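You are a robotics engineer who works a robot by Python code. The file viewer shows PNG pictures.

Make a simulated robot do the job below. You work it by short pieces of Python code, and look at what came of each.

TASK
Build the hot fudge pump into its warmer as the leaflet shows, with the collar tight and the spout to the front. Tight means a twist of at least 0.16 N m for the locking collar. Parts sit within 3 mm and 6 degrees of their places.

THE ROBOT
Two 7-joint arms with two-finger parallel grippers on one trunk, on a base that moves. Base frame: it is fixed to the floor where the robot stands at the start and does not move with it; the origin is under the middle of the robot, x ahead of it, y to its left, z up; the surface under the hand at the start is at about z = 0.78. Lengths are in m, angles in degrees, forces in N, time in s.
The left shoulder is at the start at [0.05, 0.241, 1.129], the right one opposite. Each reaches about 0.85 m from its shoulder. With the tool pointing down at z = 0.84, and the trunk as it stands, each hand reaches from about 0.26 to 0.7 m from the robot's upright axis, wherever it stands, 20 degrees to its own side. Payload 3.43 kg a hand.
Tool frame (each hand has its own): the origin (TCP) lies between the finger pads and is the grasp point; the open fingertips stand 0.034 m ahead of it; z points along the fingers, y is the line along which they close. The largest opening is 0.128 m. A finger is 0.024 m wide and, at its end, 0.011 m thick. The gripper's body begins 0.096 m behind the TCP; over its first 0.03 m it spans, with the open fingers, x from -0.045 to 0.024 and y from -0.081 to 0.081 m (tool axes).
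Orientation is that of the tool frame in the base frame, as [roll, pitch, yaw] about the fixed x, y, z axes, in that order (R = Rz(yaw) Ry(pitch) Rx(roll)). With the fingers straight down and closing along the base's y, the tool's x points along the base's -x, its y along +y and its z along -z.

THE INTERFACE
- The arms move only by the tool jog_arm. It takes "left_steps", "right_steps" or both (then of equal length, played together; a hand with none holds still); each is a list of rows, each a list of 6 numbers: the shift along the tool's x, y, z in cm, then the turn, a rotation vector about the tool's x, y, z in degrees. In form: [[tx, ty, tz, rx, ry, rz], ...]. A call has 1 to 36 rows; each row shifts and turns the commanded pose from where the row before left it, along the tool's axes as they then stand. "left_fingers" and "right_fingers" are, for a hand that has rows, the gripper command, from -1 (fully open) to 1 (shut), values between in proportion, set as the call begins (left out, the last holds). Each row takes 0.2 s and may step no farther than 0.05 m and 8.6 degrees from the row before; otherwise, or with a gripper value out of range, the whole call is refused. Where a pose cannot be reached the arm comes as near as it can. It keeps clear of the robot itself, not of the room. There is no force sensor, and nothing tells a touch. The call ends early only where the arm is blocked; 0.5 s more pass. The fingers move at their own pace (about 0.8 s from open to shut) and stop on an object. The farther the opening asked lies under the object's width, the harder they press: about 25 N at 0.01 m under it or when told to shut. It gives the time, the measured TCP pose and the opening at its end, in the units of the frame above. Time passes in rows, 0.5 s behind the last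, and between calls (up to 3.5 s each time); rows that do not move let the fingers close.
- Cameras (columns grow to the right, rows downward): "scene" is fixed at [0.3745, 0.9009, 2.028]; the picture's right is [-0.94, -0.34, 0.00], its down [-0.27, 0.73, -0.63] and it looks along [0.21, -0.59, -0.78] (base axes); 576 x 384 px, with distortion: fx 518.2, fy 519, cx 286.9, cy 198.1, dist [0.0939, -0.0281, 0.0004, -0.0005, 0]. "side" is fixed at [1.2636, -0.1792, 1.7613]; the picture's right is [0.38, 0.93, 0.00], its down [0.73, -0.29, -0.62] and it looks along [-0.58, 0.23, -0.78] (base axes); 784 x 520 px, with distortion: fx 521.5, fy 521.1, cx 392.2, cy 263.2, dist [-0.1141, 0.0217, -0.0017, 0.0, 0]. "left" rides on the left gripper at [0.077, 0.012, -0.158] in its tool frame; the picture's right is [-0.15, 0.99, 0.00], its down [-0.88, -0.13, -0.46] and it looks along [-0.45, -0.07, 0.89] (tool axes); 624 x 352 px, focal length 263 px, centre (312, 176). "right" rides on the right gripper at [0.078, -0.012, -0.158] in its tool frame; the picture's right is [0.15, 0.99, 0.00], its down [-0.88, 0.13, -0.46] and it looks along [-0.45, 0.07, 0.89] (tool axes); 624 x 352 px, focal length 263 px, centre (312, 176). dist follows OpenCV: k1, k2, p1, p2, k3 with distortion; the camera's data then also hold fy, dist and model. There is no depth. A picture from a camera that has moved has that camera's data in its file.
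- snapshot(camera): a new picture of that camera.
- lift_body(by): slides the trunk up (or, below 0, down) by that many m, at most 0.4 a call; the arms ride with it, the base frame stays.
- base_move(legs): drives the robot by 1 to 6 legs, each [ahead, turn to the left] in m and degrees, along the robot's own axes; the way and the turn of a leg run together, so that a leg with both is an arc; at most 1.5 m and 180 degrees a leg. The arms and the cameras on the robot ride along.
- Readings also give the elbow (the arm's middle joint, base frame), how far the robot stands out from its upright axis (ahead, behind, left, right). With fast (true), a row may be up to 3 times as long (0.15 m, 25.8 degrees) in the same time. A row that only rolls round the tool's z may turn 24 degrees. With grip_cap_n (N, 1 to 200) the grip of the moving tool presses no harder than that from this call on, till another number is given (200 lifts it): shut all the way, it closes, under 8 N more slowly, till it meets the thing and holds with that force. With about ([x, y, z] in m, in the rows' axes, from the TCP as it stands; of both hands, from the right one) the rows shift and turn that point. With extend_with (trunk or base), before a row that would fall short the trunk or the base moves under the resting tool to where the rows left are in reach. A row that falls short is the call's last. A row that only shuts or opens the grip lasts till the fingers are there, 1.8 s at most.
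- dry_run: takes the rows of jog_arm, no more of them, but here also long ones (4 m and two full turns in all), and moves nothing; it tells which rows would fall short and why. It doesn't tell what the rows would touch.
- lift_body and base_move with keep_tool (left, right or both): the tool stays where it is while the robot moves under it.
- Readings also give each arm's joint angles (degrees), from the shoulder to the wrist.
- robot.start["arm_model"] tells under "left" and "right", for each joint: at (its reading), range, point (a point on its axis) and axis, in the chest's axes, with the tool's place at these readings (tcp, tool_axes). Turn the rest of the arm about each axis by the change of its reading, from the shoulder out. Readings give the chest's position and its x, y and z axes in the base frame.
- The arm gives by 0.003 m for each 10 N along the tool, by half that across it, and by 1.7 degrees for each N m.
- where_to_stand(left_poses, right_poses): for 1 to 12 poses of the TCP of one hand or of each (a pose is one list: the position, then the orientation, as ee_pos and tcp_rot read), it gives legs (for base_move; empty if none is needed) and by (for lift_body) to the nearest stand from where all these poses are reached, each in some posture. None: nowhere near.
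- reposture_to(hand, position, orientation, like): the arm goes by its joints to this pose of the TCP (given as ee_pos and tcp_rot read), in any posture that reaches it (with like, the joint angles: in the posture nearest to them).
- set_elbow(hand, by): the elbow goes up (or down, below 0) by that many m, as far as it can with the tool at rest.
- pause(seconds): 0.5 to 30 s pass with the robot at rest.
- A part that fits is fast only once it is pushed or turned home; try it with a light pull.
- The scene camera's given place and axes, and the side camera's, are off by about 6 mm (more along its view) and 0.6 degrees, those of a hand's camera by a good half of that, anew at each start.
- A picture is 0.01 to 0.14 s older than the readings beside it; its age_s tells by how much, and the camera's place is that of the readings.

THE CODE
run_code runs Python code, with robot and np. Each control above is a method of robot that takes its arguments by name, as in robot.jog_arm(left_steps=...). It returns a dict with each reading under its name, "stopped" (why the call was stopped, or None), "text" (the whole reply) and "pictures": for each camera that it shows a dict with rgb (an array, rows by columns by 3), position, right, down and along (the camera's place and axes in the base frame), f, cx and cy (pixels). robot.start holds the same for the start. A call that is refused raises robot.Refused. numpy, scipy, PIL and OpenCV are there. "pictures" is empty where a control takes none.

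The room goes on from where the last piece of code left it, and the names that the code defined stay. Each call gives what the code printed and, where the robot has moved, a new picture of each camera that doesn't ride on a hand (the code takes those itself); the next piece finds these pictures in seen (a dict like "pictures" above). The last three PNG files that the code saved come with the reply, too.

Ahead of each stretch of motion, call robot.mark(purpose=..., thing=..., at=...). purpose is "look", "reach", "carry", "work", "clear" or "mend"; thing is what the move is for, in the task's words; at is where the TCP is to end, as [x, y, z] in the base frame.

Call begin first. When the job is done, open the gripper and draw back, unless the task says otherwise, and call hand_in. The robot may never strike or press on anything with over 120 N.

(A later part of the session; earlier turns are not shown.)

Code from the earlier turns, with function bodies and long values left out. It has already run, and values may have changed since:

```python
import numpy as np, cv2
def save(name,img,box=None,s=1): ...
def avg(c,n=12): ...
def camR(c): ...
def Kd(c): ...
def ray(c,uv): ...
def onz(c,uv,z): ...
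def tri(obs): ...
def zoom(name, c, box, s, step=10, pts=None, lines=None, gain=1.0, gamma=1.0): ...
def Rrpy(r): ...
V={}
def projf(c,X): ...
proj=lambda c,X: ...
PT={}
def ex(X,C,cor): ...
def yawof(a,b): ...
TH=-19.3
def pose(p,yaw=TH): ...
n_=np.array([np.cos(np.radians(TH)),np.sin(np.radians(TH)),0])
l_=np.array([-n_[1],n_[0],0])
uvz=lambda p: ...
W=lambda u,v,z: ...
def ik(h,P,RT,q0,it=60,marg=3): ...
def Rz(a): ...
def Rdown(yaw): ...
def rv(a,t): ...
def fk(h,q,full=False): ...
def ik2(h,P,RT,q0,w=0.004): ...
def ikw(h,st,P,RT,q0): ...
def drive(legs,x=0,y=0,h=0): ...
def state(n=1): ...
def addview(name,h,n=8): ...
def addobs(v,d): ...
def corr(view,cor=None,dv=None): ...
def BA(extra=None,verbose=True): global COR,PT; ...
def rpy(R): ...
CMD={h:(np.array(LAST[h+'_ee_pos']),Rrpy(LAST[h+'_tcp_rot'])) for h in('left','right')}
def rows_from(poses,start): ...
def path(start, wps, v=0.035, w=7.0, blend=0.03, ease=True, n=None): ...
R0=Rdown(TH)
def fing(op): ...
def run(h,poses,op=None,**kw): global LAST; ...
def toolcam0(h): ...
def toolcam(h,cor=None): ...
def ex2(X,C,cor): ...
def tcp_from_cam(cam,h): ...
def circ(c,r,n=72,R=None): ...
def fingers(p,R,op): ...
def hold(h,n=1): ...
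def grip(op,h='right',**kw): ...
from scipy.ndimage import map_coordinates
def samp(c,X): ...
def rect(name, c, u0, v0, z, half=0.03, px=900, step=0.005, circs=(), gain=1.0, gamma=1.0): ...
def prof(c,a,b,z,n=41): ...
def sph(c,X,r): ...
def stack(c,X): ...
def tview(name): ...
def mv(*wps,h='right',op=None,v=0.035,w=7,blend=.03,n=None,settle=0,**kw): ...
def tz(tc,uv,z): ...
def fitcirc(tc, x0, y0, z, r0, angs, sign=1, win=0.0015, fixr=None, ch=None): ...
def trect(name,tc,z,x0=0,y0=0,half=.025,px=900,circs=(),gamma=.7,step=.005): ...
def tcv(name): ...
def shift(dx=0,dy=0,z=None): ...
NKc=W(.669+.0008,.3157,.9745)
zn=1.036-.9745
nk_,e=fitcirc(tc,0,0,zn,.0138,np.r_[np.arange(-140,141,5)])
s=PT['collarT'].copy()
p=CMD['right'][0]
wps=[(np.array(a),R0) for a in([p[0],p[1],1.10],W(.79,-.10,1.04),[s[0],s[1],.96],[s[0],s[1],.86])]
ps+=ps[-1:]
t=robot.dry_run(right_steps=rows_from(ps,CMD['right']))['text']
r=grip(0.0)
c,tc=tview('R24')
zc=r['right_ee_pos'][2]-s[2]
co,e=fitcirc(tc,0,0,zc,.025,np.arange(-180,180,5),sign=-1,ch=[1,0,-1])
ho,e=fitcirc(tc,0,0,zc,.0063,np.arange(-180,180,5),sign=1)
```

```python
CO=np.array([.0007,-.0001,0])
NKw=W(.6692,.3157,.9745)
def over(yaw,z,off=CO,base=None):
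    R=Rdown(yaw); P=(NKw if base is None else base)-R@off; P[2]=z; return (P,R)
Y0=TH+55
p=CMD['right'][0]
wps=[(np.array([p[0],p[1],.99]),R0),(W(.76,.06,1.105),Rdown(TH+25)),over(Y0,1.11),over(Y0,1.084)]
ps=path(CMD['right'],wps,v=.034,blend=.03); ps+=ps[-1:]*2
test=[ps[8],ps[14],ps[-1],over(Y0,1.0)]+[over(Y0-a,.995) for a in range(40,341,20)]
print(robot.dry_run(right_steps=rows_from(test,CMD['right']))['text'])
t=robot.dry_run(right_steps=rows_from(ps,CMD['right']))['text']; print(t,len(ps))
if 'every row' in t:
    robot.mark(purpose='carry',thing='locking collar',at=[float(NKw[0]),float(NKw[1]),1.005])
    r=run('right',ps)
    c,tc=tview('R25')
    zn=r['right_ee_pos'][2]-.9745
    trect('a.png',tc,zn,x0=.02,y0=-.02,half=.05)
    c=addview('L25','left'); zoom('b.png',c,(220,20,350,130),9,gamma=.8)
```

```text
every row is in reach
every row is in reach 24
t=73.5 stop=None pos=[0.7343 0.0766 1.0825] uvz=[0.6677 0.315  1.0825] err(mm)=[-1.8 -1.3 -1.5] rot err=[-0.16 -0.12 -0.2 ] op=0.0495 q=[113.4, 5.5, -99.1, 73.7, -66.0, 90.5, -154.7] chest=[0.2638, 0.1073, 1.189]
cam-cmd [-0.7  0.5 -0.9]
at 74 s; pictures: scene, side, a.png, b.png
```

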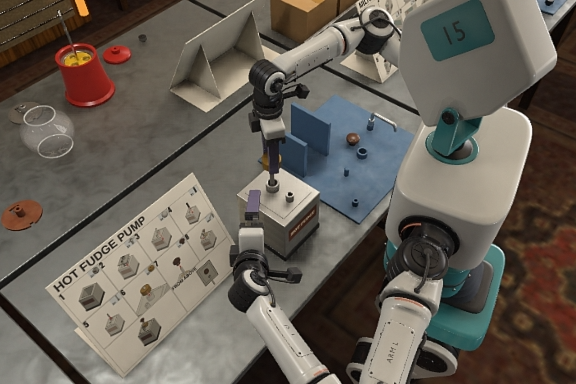

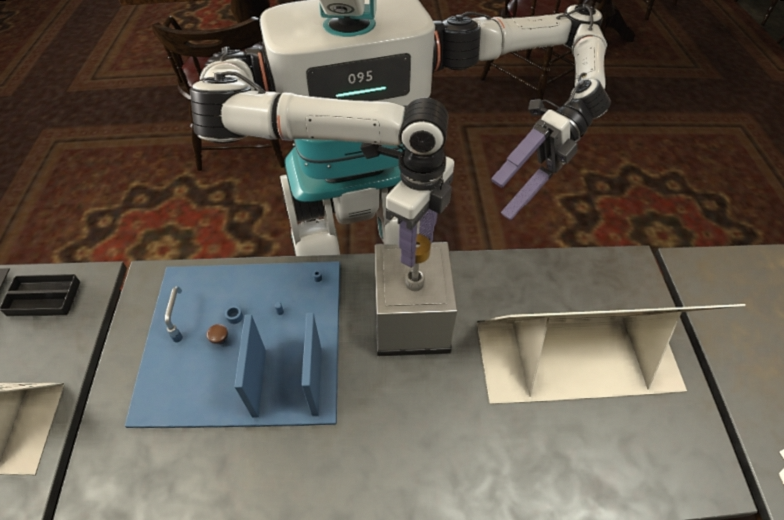

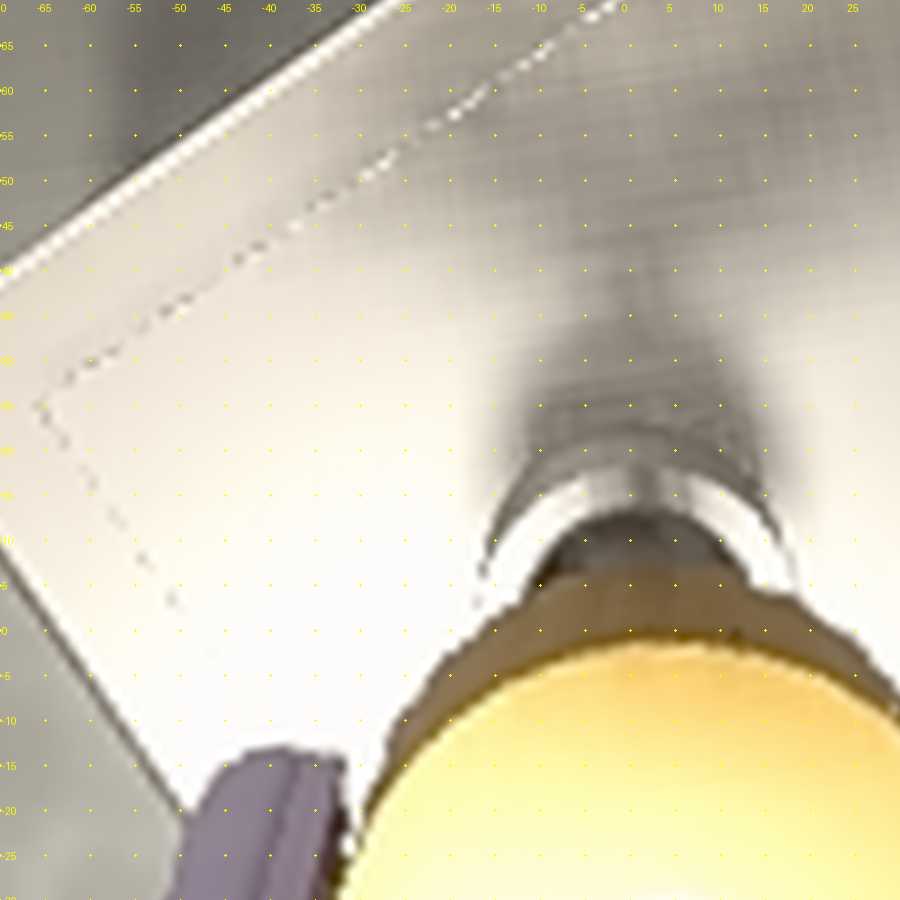

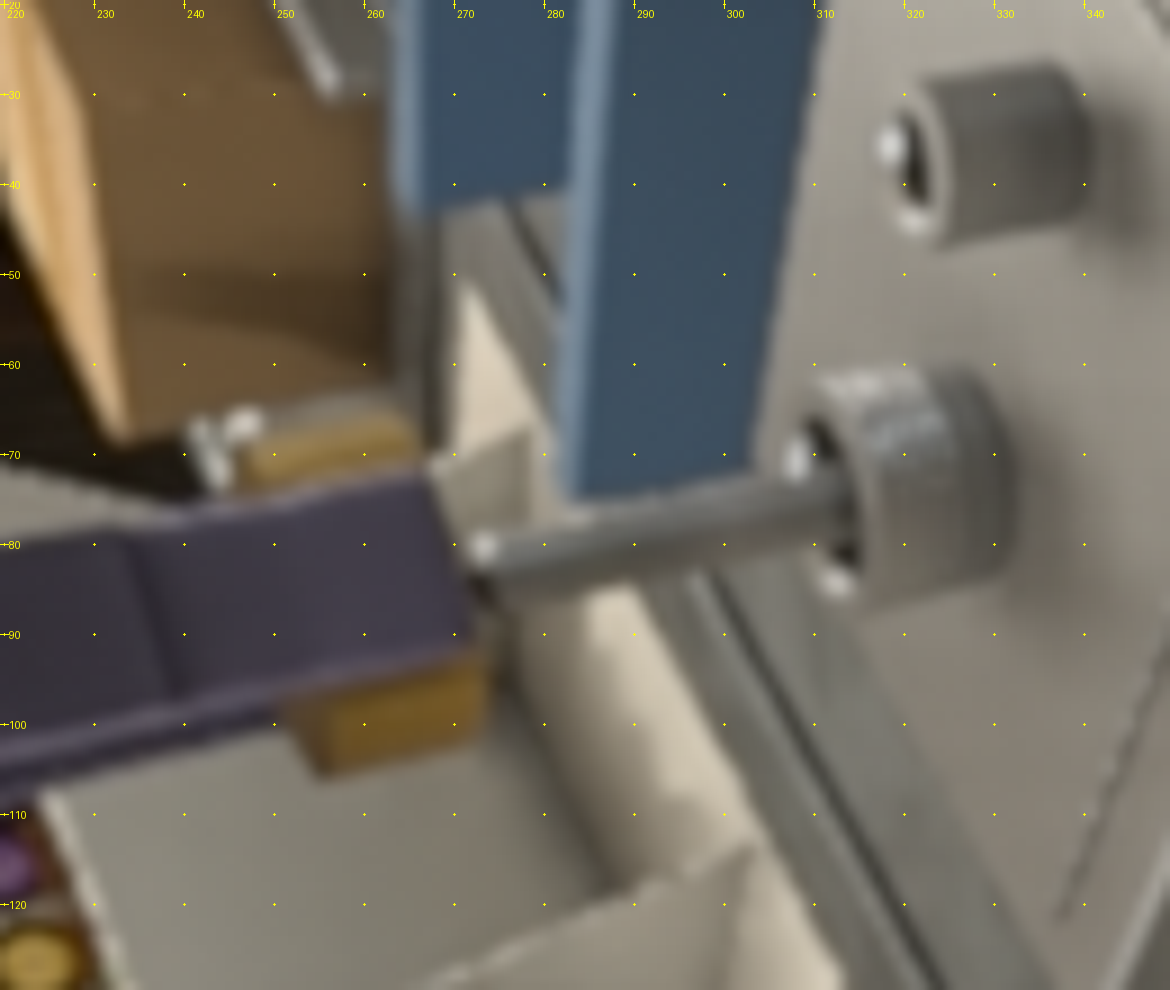

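```python
nk_,e=fitcirc(tc,0,0.001,zn,.0138,np.arange(-55,56,5),fixr=.0138); print('bore',nk_*1000,e*1000)
d=nk_[:2]-CO[:2]; print(d)
Rc=CMD['right'][1]
P1=shift(d[0],d[1],1.074); P2=shift(d[0],d[1],1.060); P3=shift(d[0],d[1],1.050)
r=run('right',path(CMD['right'],[(P1,Rc)],n=1)+path((P1,Rc),[(P2,Rc)],n=1)+path((P2,Rc),[(P3,Rc)],n=3))
c,tc=tview('R26')
trect('a.png',tc,.016,half=.04,circs=[ho])
c=addview('L26','left'); zoom('b.png',c,(230,20,350,130),8,gamma=.8)
```

```text
bore [-0.02993781  1.02895268 13.8       ] 0.12731417218089897
[-0.00072994  0.00112895]
t=75.0 stop=None pos=[0.7361 0.0777 1.0491] uvz=[0.6691 0.3166 1.0491] err(mm)=[ 0.  -1.  -0.9] rot err=[-0.16 -0.12 -0.  ] op=0.0495 q=[110.4, 5.7, -100.6, 76.1, -68.5, 87.1, -153.3] chest=[0.2637, 0.1073, 1.189]
cam-cmd [-0.8  0.5 -0.7]
at 75 s; pictures: scene, side, a.png, b.png
```

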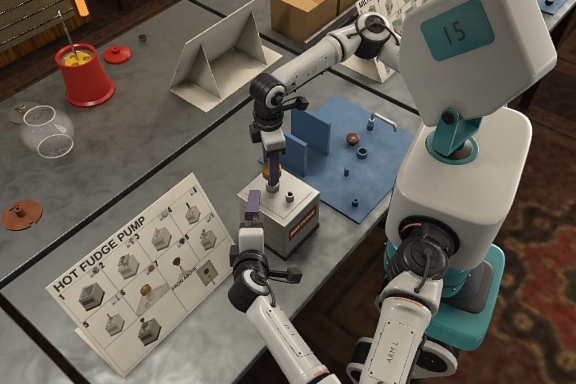

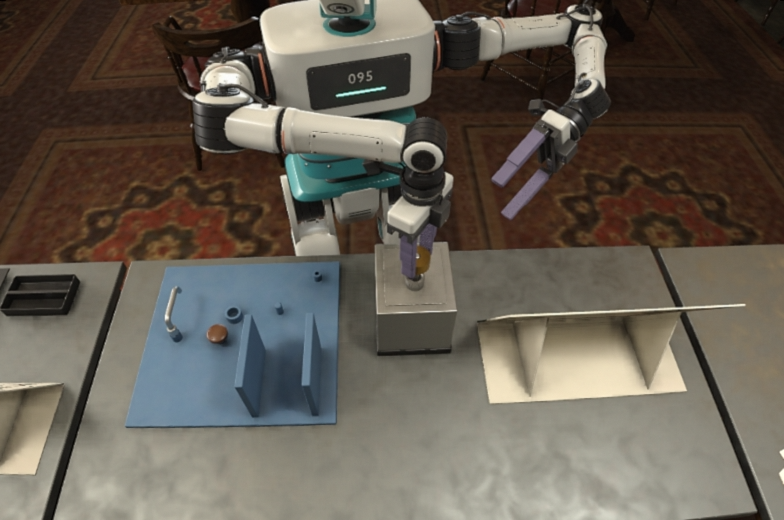

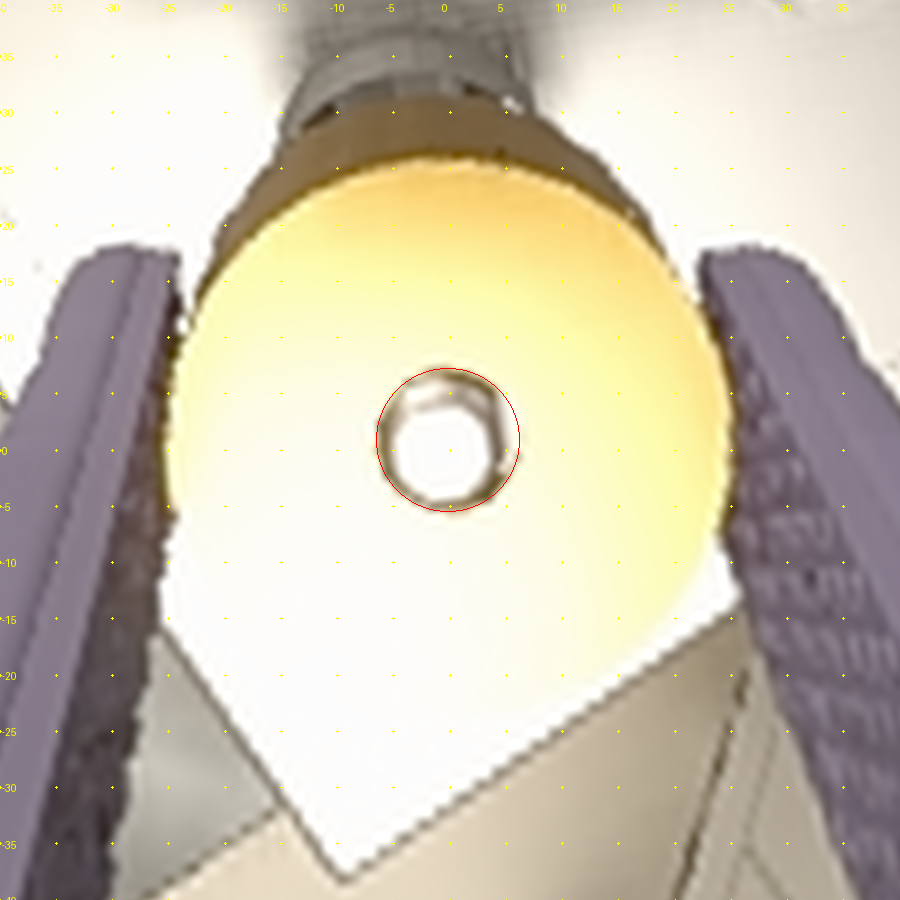

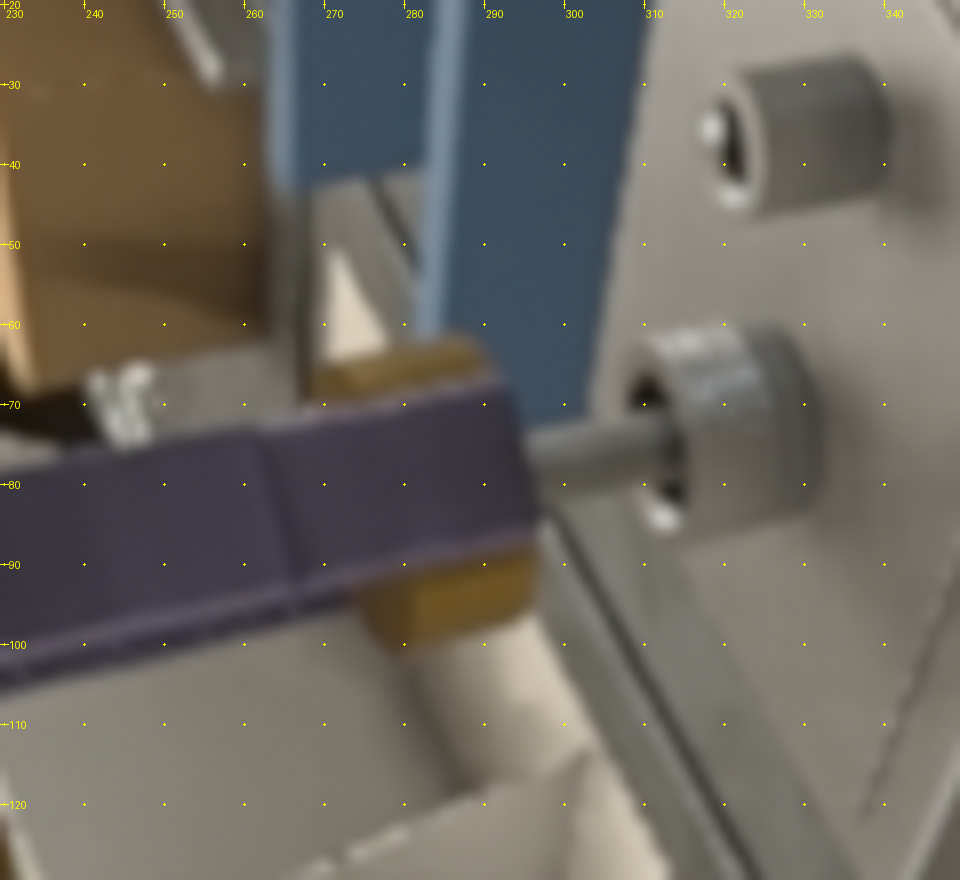

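```python
P1=shift(0,-.0002,1.019); P2=shift(0,-.0002,1.008)
r=run('right',path(CMD['right'],[(P1,Rc)],n=3)+path((P1,Rc),[(P2,Rc)],n=4))
c,tc=tview('R27')
trect('a.png',tc,.016,half=.04,circs=[ho],px=700)
c=addview('L27','left'); zoom('b.png',c,(250,20,360,120),9,gamma=.8)
```

```text
t=76.5 stop=None pos=[0.7366 0.0781 1.0076] uvz=[0.6694 0.3172 1.0076] err(mm)=[ 0.2 -0.3 -0.4] rot err=[-0.16 -0.12 -0.3 ] op=0.0495 q=[107.4, 5.8, -103.8, 78.1, -70.7, 82.5, -152.3] chest=[0.2638, 0.1074, 1.1882]
cam-cmd [-0.6 -0.  -0.8]
at 77 s; pictures: scene, side, a.png, b.png
```

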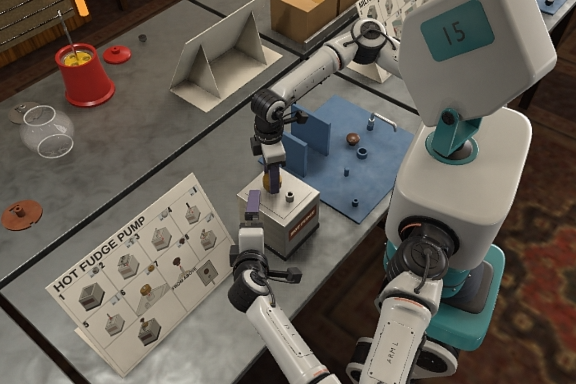

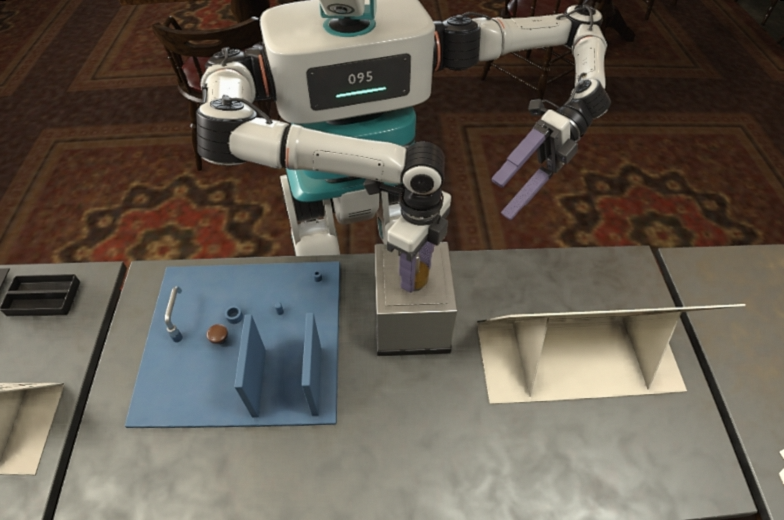

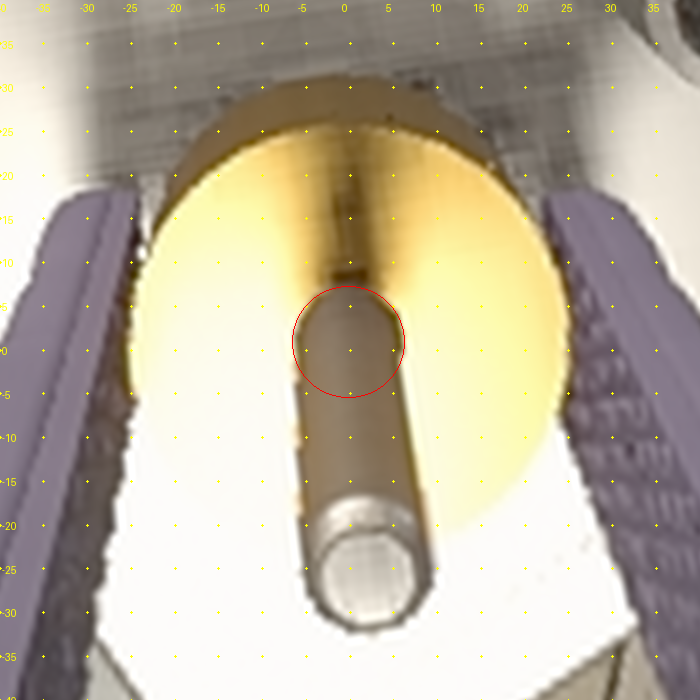

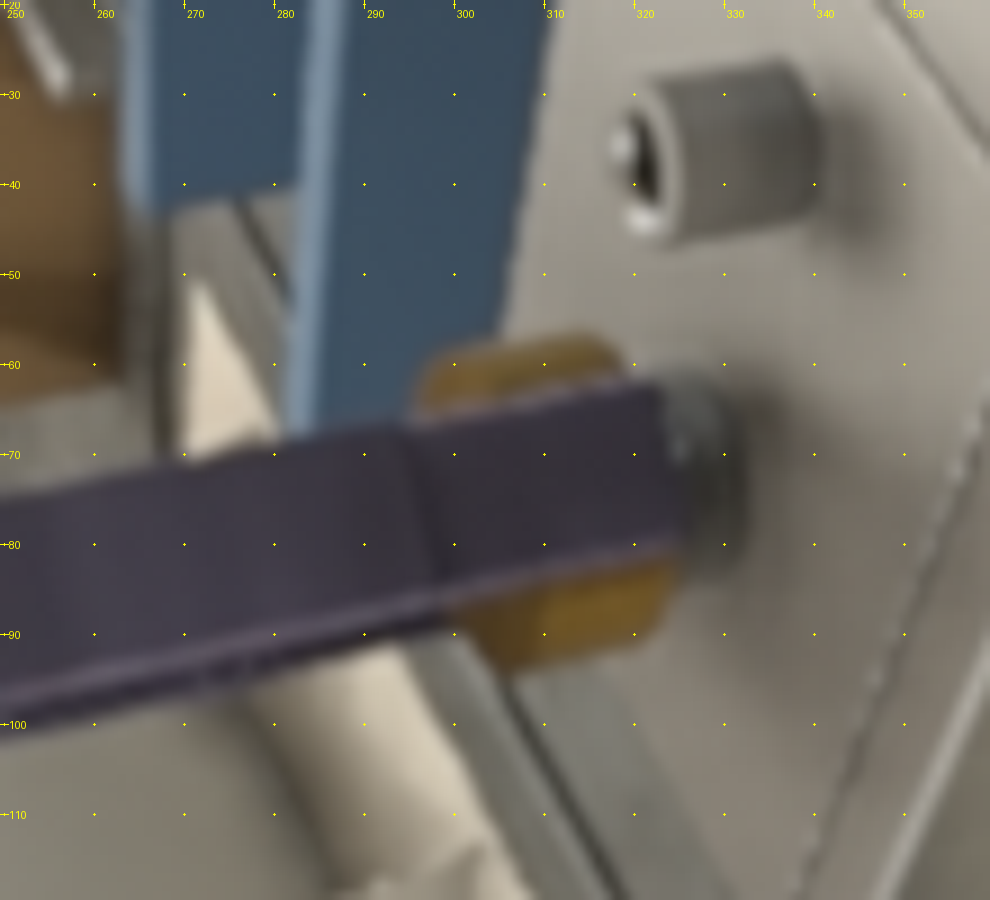

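```python
r=mv(shift(0,0,1.002),n=3)
c,tc=tview('R28')
c=addview('L28','left'); zoom('b.png',c,(250,20,360,120),9,gamma=.8)
```

```text
t=77.2 stop=None pos=[0.7366 0.0774 1.0057] uvz=[0.6696 0.3165 1.0057] err(mm)=[ 0.4 -1.   3.7] rot err=[-0.08 -0.06 -0.3 ] op=0.0495 q=[107.1, 5.8, -103.7, 77.9, -70.8, 82.4, -152.4] chest=[0.2623, 0.1065, 1.1876]
cam-cmd [ 0.4 -1.5  4.1]
at 77 s; pictures: scene, side, b.png
```

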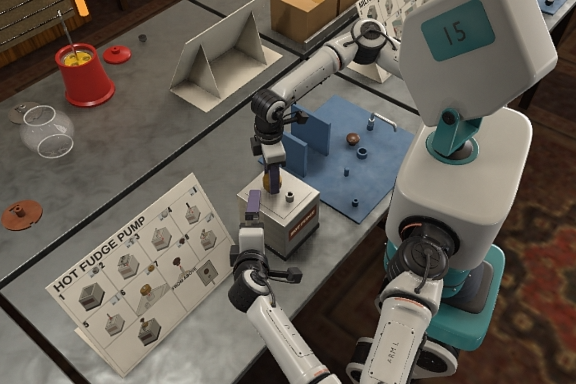

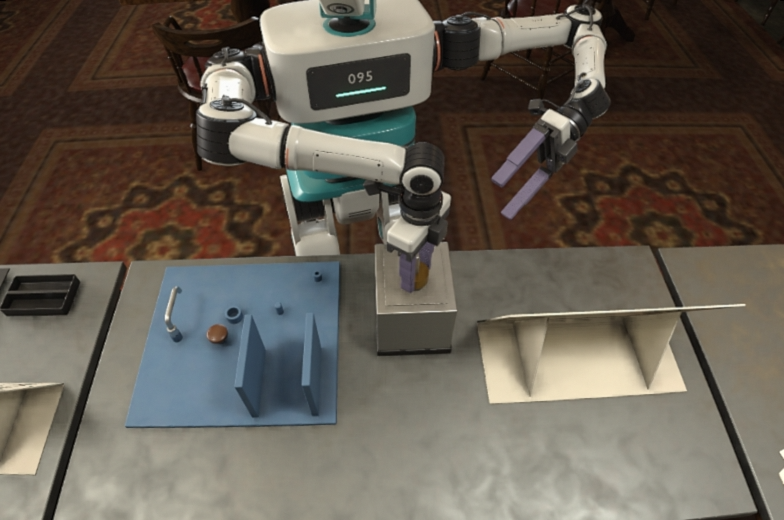

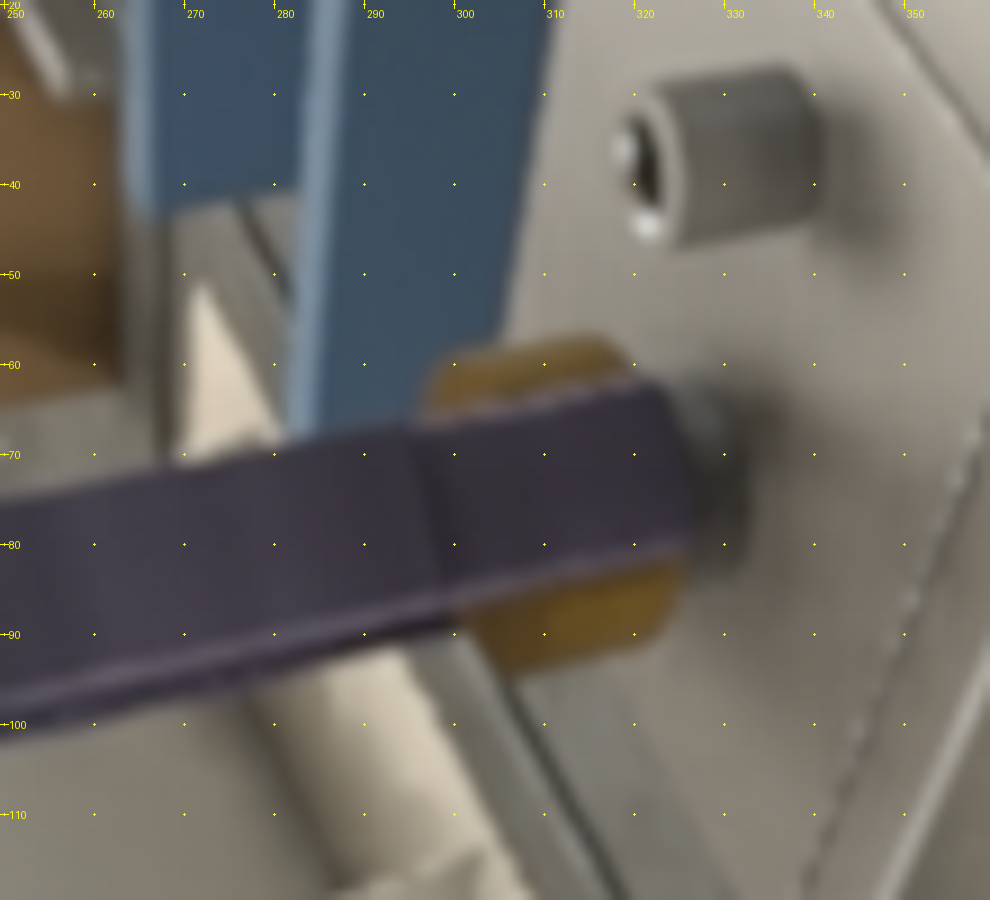

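```python
AX=CMD['right'][0]+CMD['right'][1]@CO; AX=AX-l_*.0004; print(uvz(AX))
YAW=Y0
def twist(dyaw,z0,z1,step=8.0,off=None,**kw):
    global YAW
    off=CO if off is None else off
    n=int(np.ceil(abs(dyaw)/step)); ps=[over(YAW+dyaw*(i+1)/n,z0+(z1-z0)*(i+1)/n,off,AX) for i in range(n)]
    r=run('right',ps,**kw); YAW+=dyaw; return r
robot.mark(purpose='work',thing='locking collar',at=[float(AX[0]),float(AX[1]),0.996])
try:
    r=twist(-120,1.0036,1.0028,step=15,grip_cap_n=12)
except robot.Refused as e:
    print('refused:',e); r=twist(-120,1.0036,1.0028,step=8,grip_cap_n=12)
c,tc=tview('R29'); trect('a.png',tc,.016,half=.04,circs=[ho],px=700,gamma=1)
c=addview('L29','left'); zoom('b.png',c,(250,20,360,120),9,gamma=.8)
```

```text
[0.66885772 0.31643076 1.002     ]
t=79.2 stop=None pos=[0.7356 0.0754 1.0044] uvz=[0.6693 0.3143 1.0044] err(mm)=[ 0.1 -1.5  1.6] rot err=[-0.11  0.09  0.2 ] op=0.0498 q=[115.4, 3.0, -115.9, 78.3, -58.9, 73.9, -36.8] chest=[0.2636, 0.1067, 1.1888]
cam-cmd [-0.2  0.3  1.9]
at 79 s; pictures: scene, side, a.png, b.png
```

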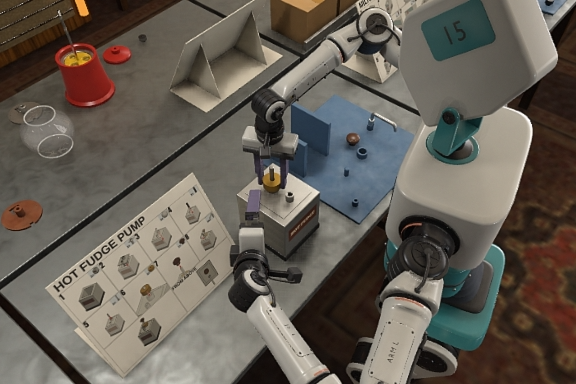

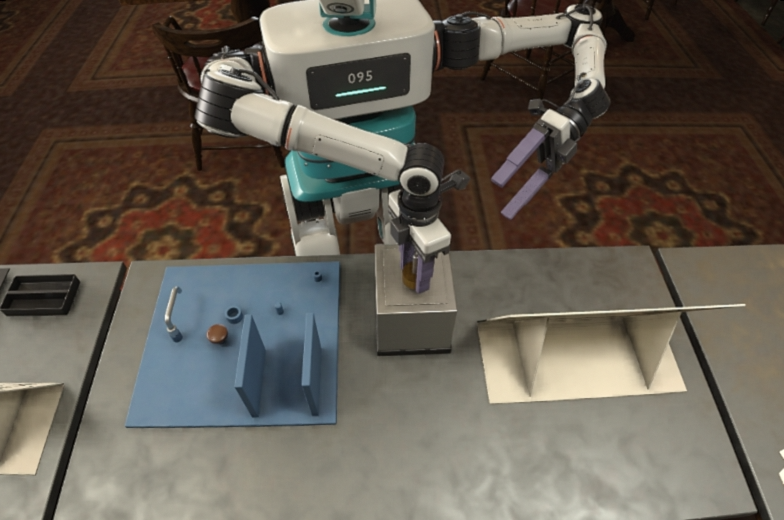

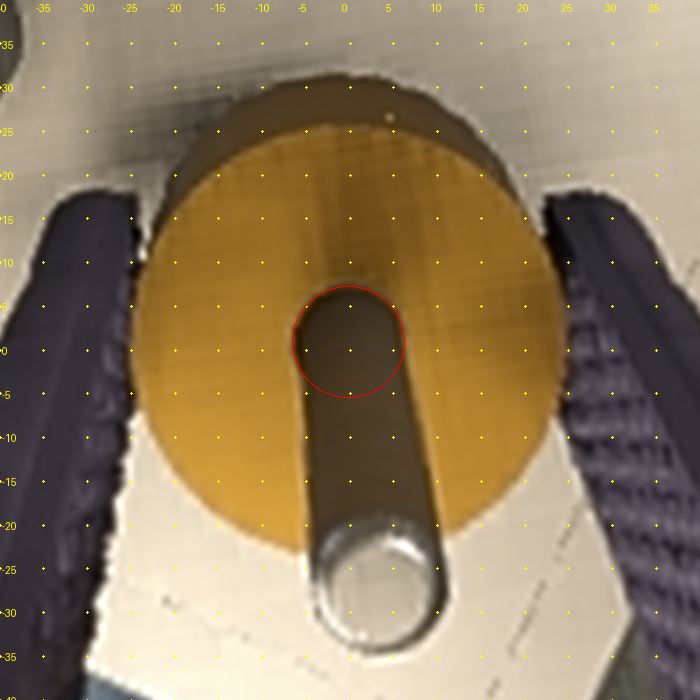

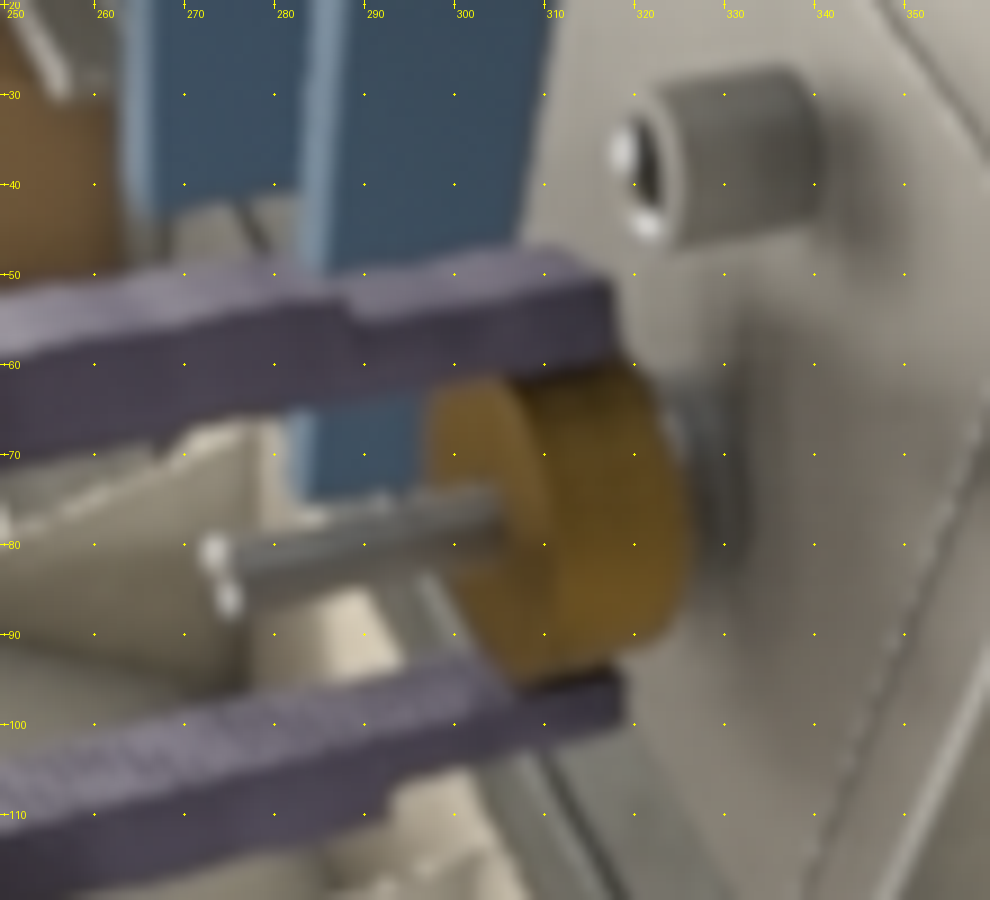

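```python
AX=AX-l_*.0003
r=twist(-190,1.0033,1.0015,step=19,grip_cap_n=8)
c,tc=tview('R30'); trect('a.png',tc,.016,half=.04,circs=[ho],px=700,gamma=1)
c=addview('L30','left'); zoom('b.png',c,(250,20,360,120),9,gamma=.8)
```

```text
t=81.7 stop=None pos=[0.7351 0.0784 1.0024] uvz=[0.6679 0.317  1.0024] err(mm)=[-0.7  0.2  0.9] rot err=[ 0.18 -0.21 -0.2 ] op=0.0499 q=[126.0, -4.1, -132.0, 78.6, -39.7, 63.4, 144.7] chest=[0.2632, 0.1072, 1.1884]
cam-cmd [-0.2 -0.6  0.2]
at 82 s; pictures: scene, side, a.png, b.png
```

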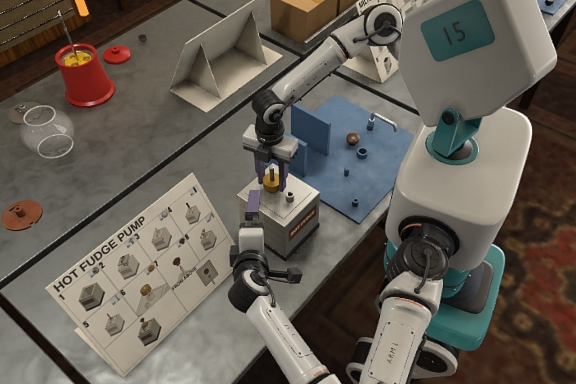

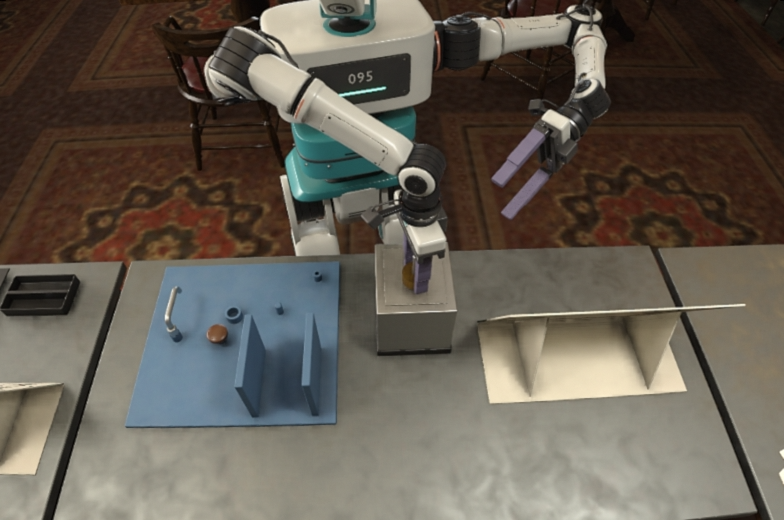

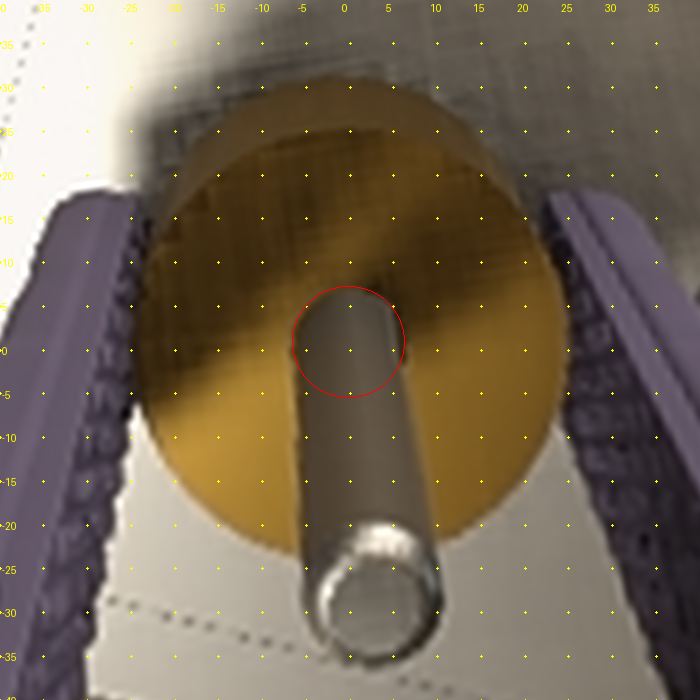

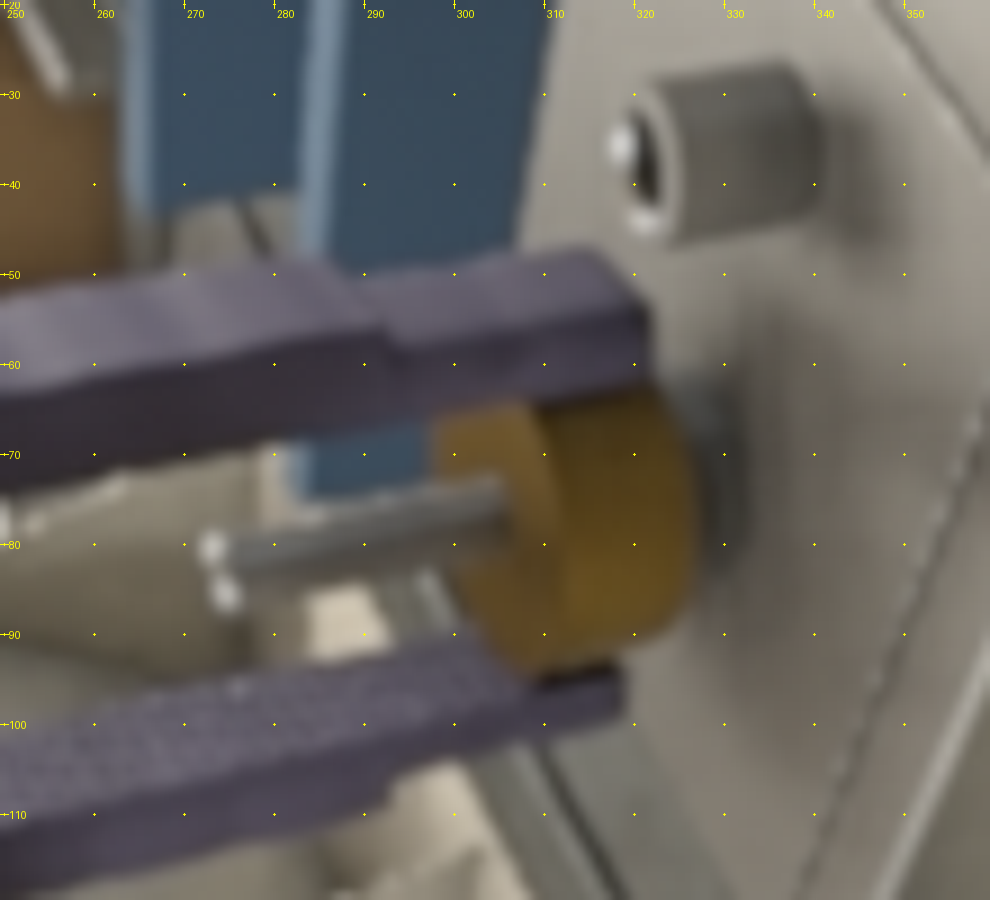

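```python
def edge(img,p0,p1,sign,ch=None,w=2):
    p0=np.array(p0,float);p1=np.array(p1,float);L=np.linalg.norm(p1-p0);d=(p1-p0)/L;nn=np.array([-d[1],d[0]]);t=np.arange(0,L,.05)
    I=img.mean(2) if ch is None else img@np.array(ch,float)
    pr=np.mean([map_coordinates(I,[p0[1]+t*d[1]+k*nn[1],p0[0]+t*d[0]+k*nn[0]],order=3) for k in np.linspace(-w,w,9)],0)
    g=np.clip(sign*np.gradient(pr),0,None); g=np.clip(g-.5*g.max(),0,None); return (p0+d*(g@t/g.sum()))[0]
def colh(name):
    im=V[name]['cam']['rgb']; ref=edge(im,(374,50),(386,55),-1,w=3)
    return np.round([edge(im,(318,79),(336,77),-1,[1,0,-1])-ref,edge(im,(292,70),(305,68.5),1,[1,0,-1],w=1)-ref,ref],2)
for k in['L29','L30']: print(k,colh(k))
r=grip(0.062)
c=addview('L31','left'); print('L31',colh('L31'))
c,tc=tview('R31')
r=twist(+315,1.0020,1.0025,step=23)
c,tc=tview('R32'); zc=.016
co,e=fitcirc(tc,0,0,zc,.025,np.r_[np.arange(95,160,5),np.arange(200,266,5),np.arange(-80,81,5)],sign=-1,ch=[1,0,-1]); print('collar',co*1000,e*1000)
trect('a.png',tc,.016,half=.04,circs=[co],px=700,gamma=1)
c=addview('L32','left'); zoom('b.png',c,(250,20,400,120),8,gamma=.8)
```

```text
L29 [-53.24 -82.58 379.29]
L30 [-52.31 -81.39 378.92]
t=82.4 stop=None pos=[0.7348 0.0762 1.0012] uvz=[0.6683 0.3148 1.0012] err(mm)=[-0.3 -2.  -0.3] rot err=[ 0.18 -0.21 -0.3 ] op=0.0618 q=[126.0, -4.0, -132.2, 79.1, -39.8, 63.0, 144.8] chest=[0.2633, 0.1071, 1.1883]
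L31 [-52.28 -81.47 379.  ]
cam-cmd [-1.3 -1.9 -0.5]
t=85.8 stop=None pos=[0.735  0.0772 0.9999] uvz=[0.6682 0.3158 0.9999] err(mm)=[-0.9 -1.  -2.6] rot err=[ 0.07 -0.08  0.1 ] op=0.0618 q=[101.3, 7.2, -96.5, 78.8, -78.0, 87.2, -155.7] chest=[0.2632, 0.1071, 1.1883]
cam-cmd [-0.4 -0.8 -2.5]
collar [-1.54732461 -0.59479838 25.47439493] 0.10256089526065228
at 86 s; pictures: scene, side, a.png, b.png
```

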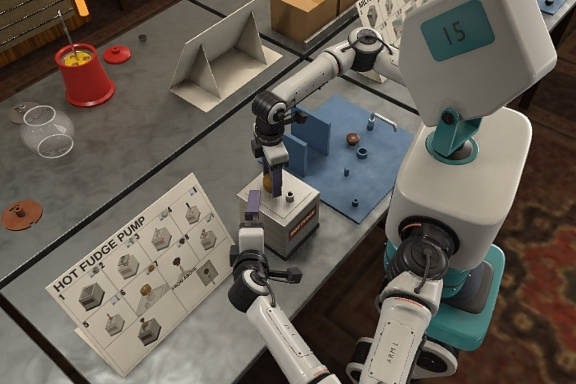

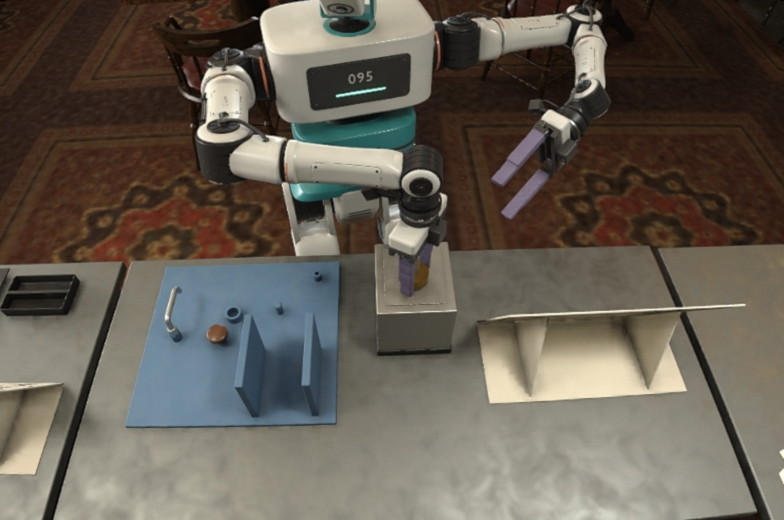

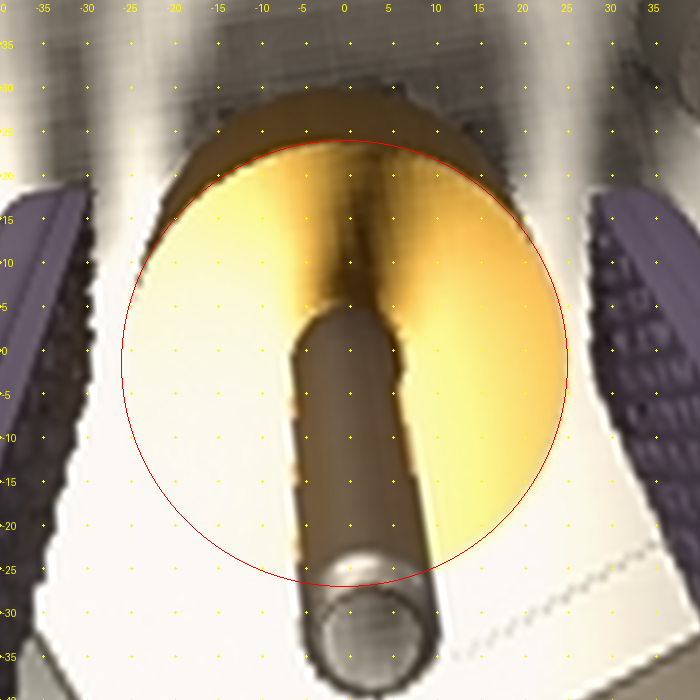

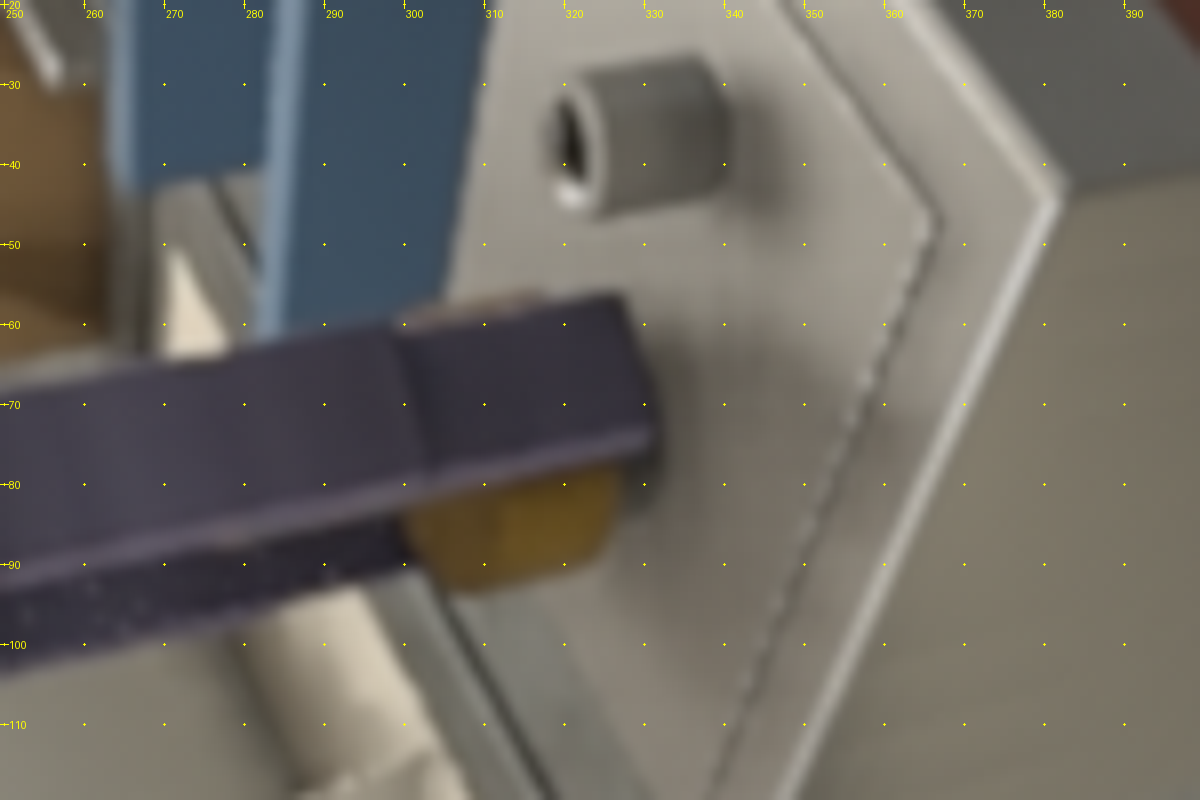

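```python
AX=AX+n_*.0006+l_*.0005; CO=np.array([0,-.0001,0])
r=run('right',[over(YAW,1.002,CO,AX)],op=0.0,grip_cap_n=8)
c,tc=tview('R33'); trect('c.png',tc,.0125,half=.04,px=700,gamma=1)
r=twist(-315,1.002,0.9995,step=21)
c,tc=tview('R34'); trect('a.png',tc,.0125,half=.04,px=700,gamma=1)
c=addview('L34','left'); zoom('b.png',c,(250,20,400,120),8,gamma=.8); print(colh('L34'))
```

```text
t=87.1 stop=None pos=[0.7351 0.0768 0.9998] uvz=[0.6684 0.3154 0.9998] err(mm)=[-1.  -1.2 -2.2] rot err=[ 0.07 -0.08  0.2 ] op=0.0494 q=[101.3, 7.2, -96.5, 78.8, -78.0, 87.2, -155.8] chest=[0.2633, 0.107, 1.1883]
cam-cmd [-0.5 -1.  -2.2]
t=90.5 stop=None pos=[0.7355 0.0775 0.998 ] uvz=[0.6686 0.3162 0.998 ] err(mm)=[-0.8 -0.4 -1.5] rot err=[ 0.09 -0.11 -0.2 ] op=0.0494 q=[124.3, -3.0, -130.3, 78.9, -42.7, 63.8, 146.2] chest=[0.2632, 0.1071, 1.1884]
cam-cmd [-1.5 -0.2 -1.4]
[-50.58 -79.56 378.92]
at 91 s; pictures: scene, side, c.png, a.png, b.png
```

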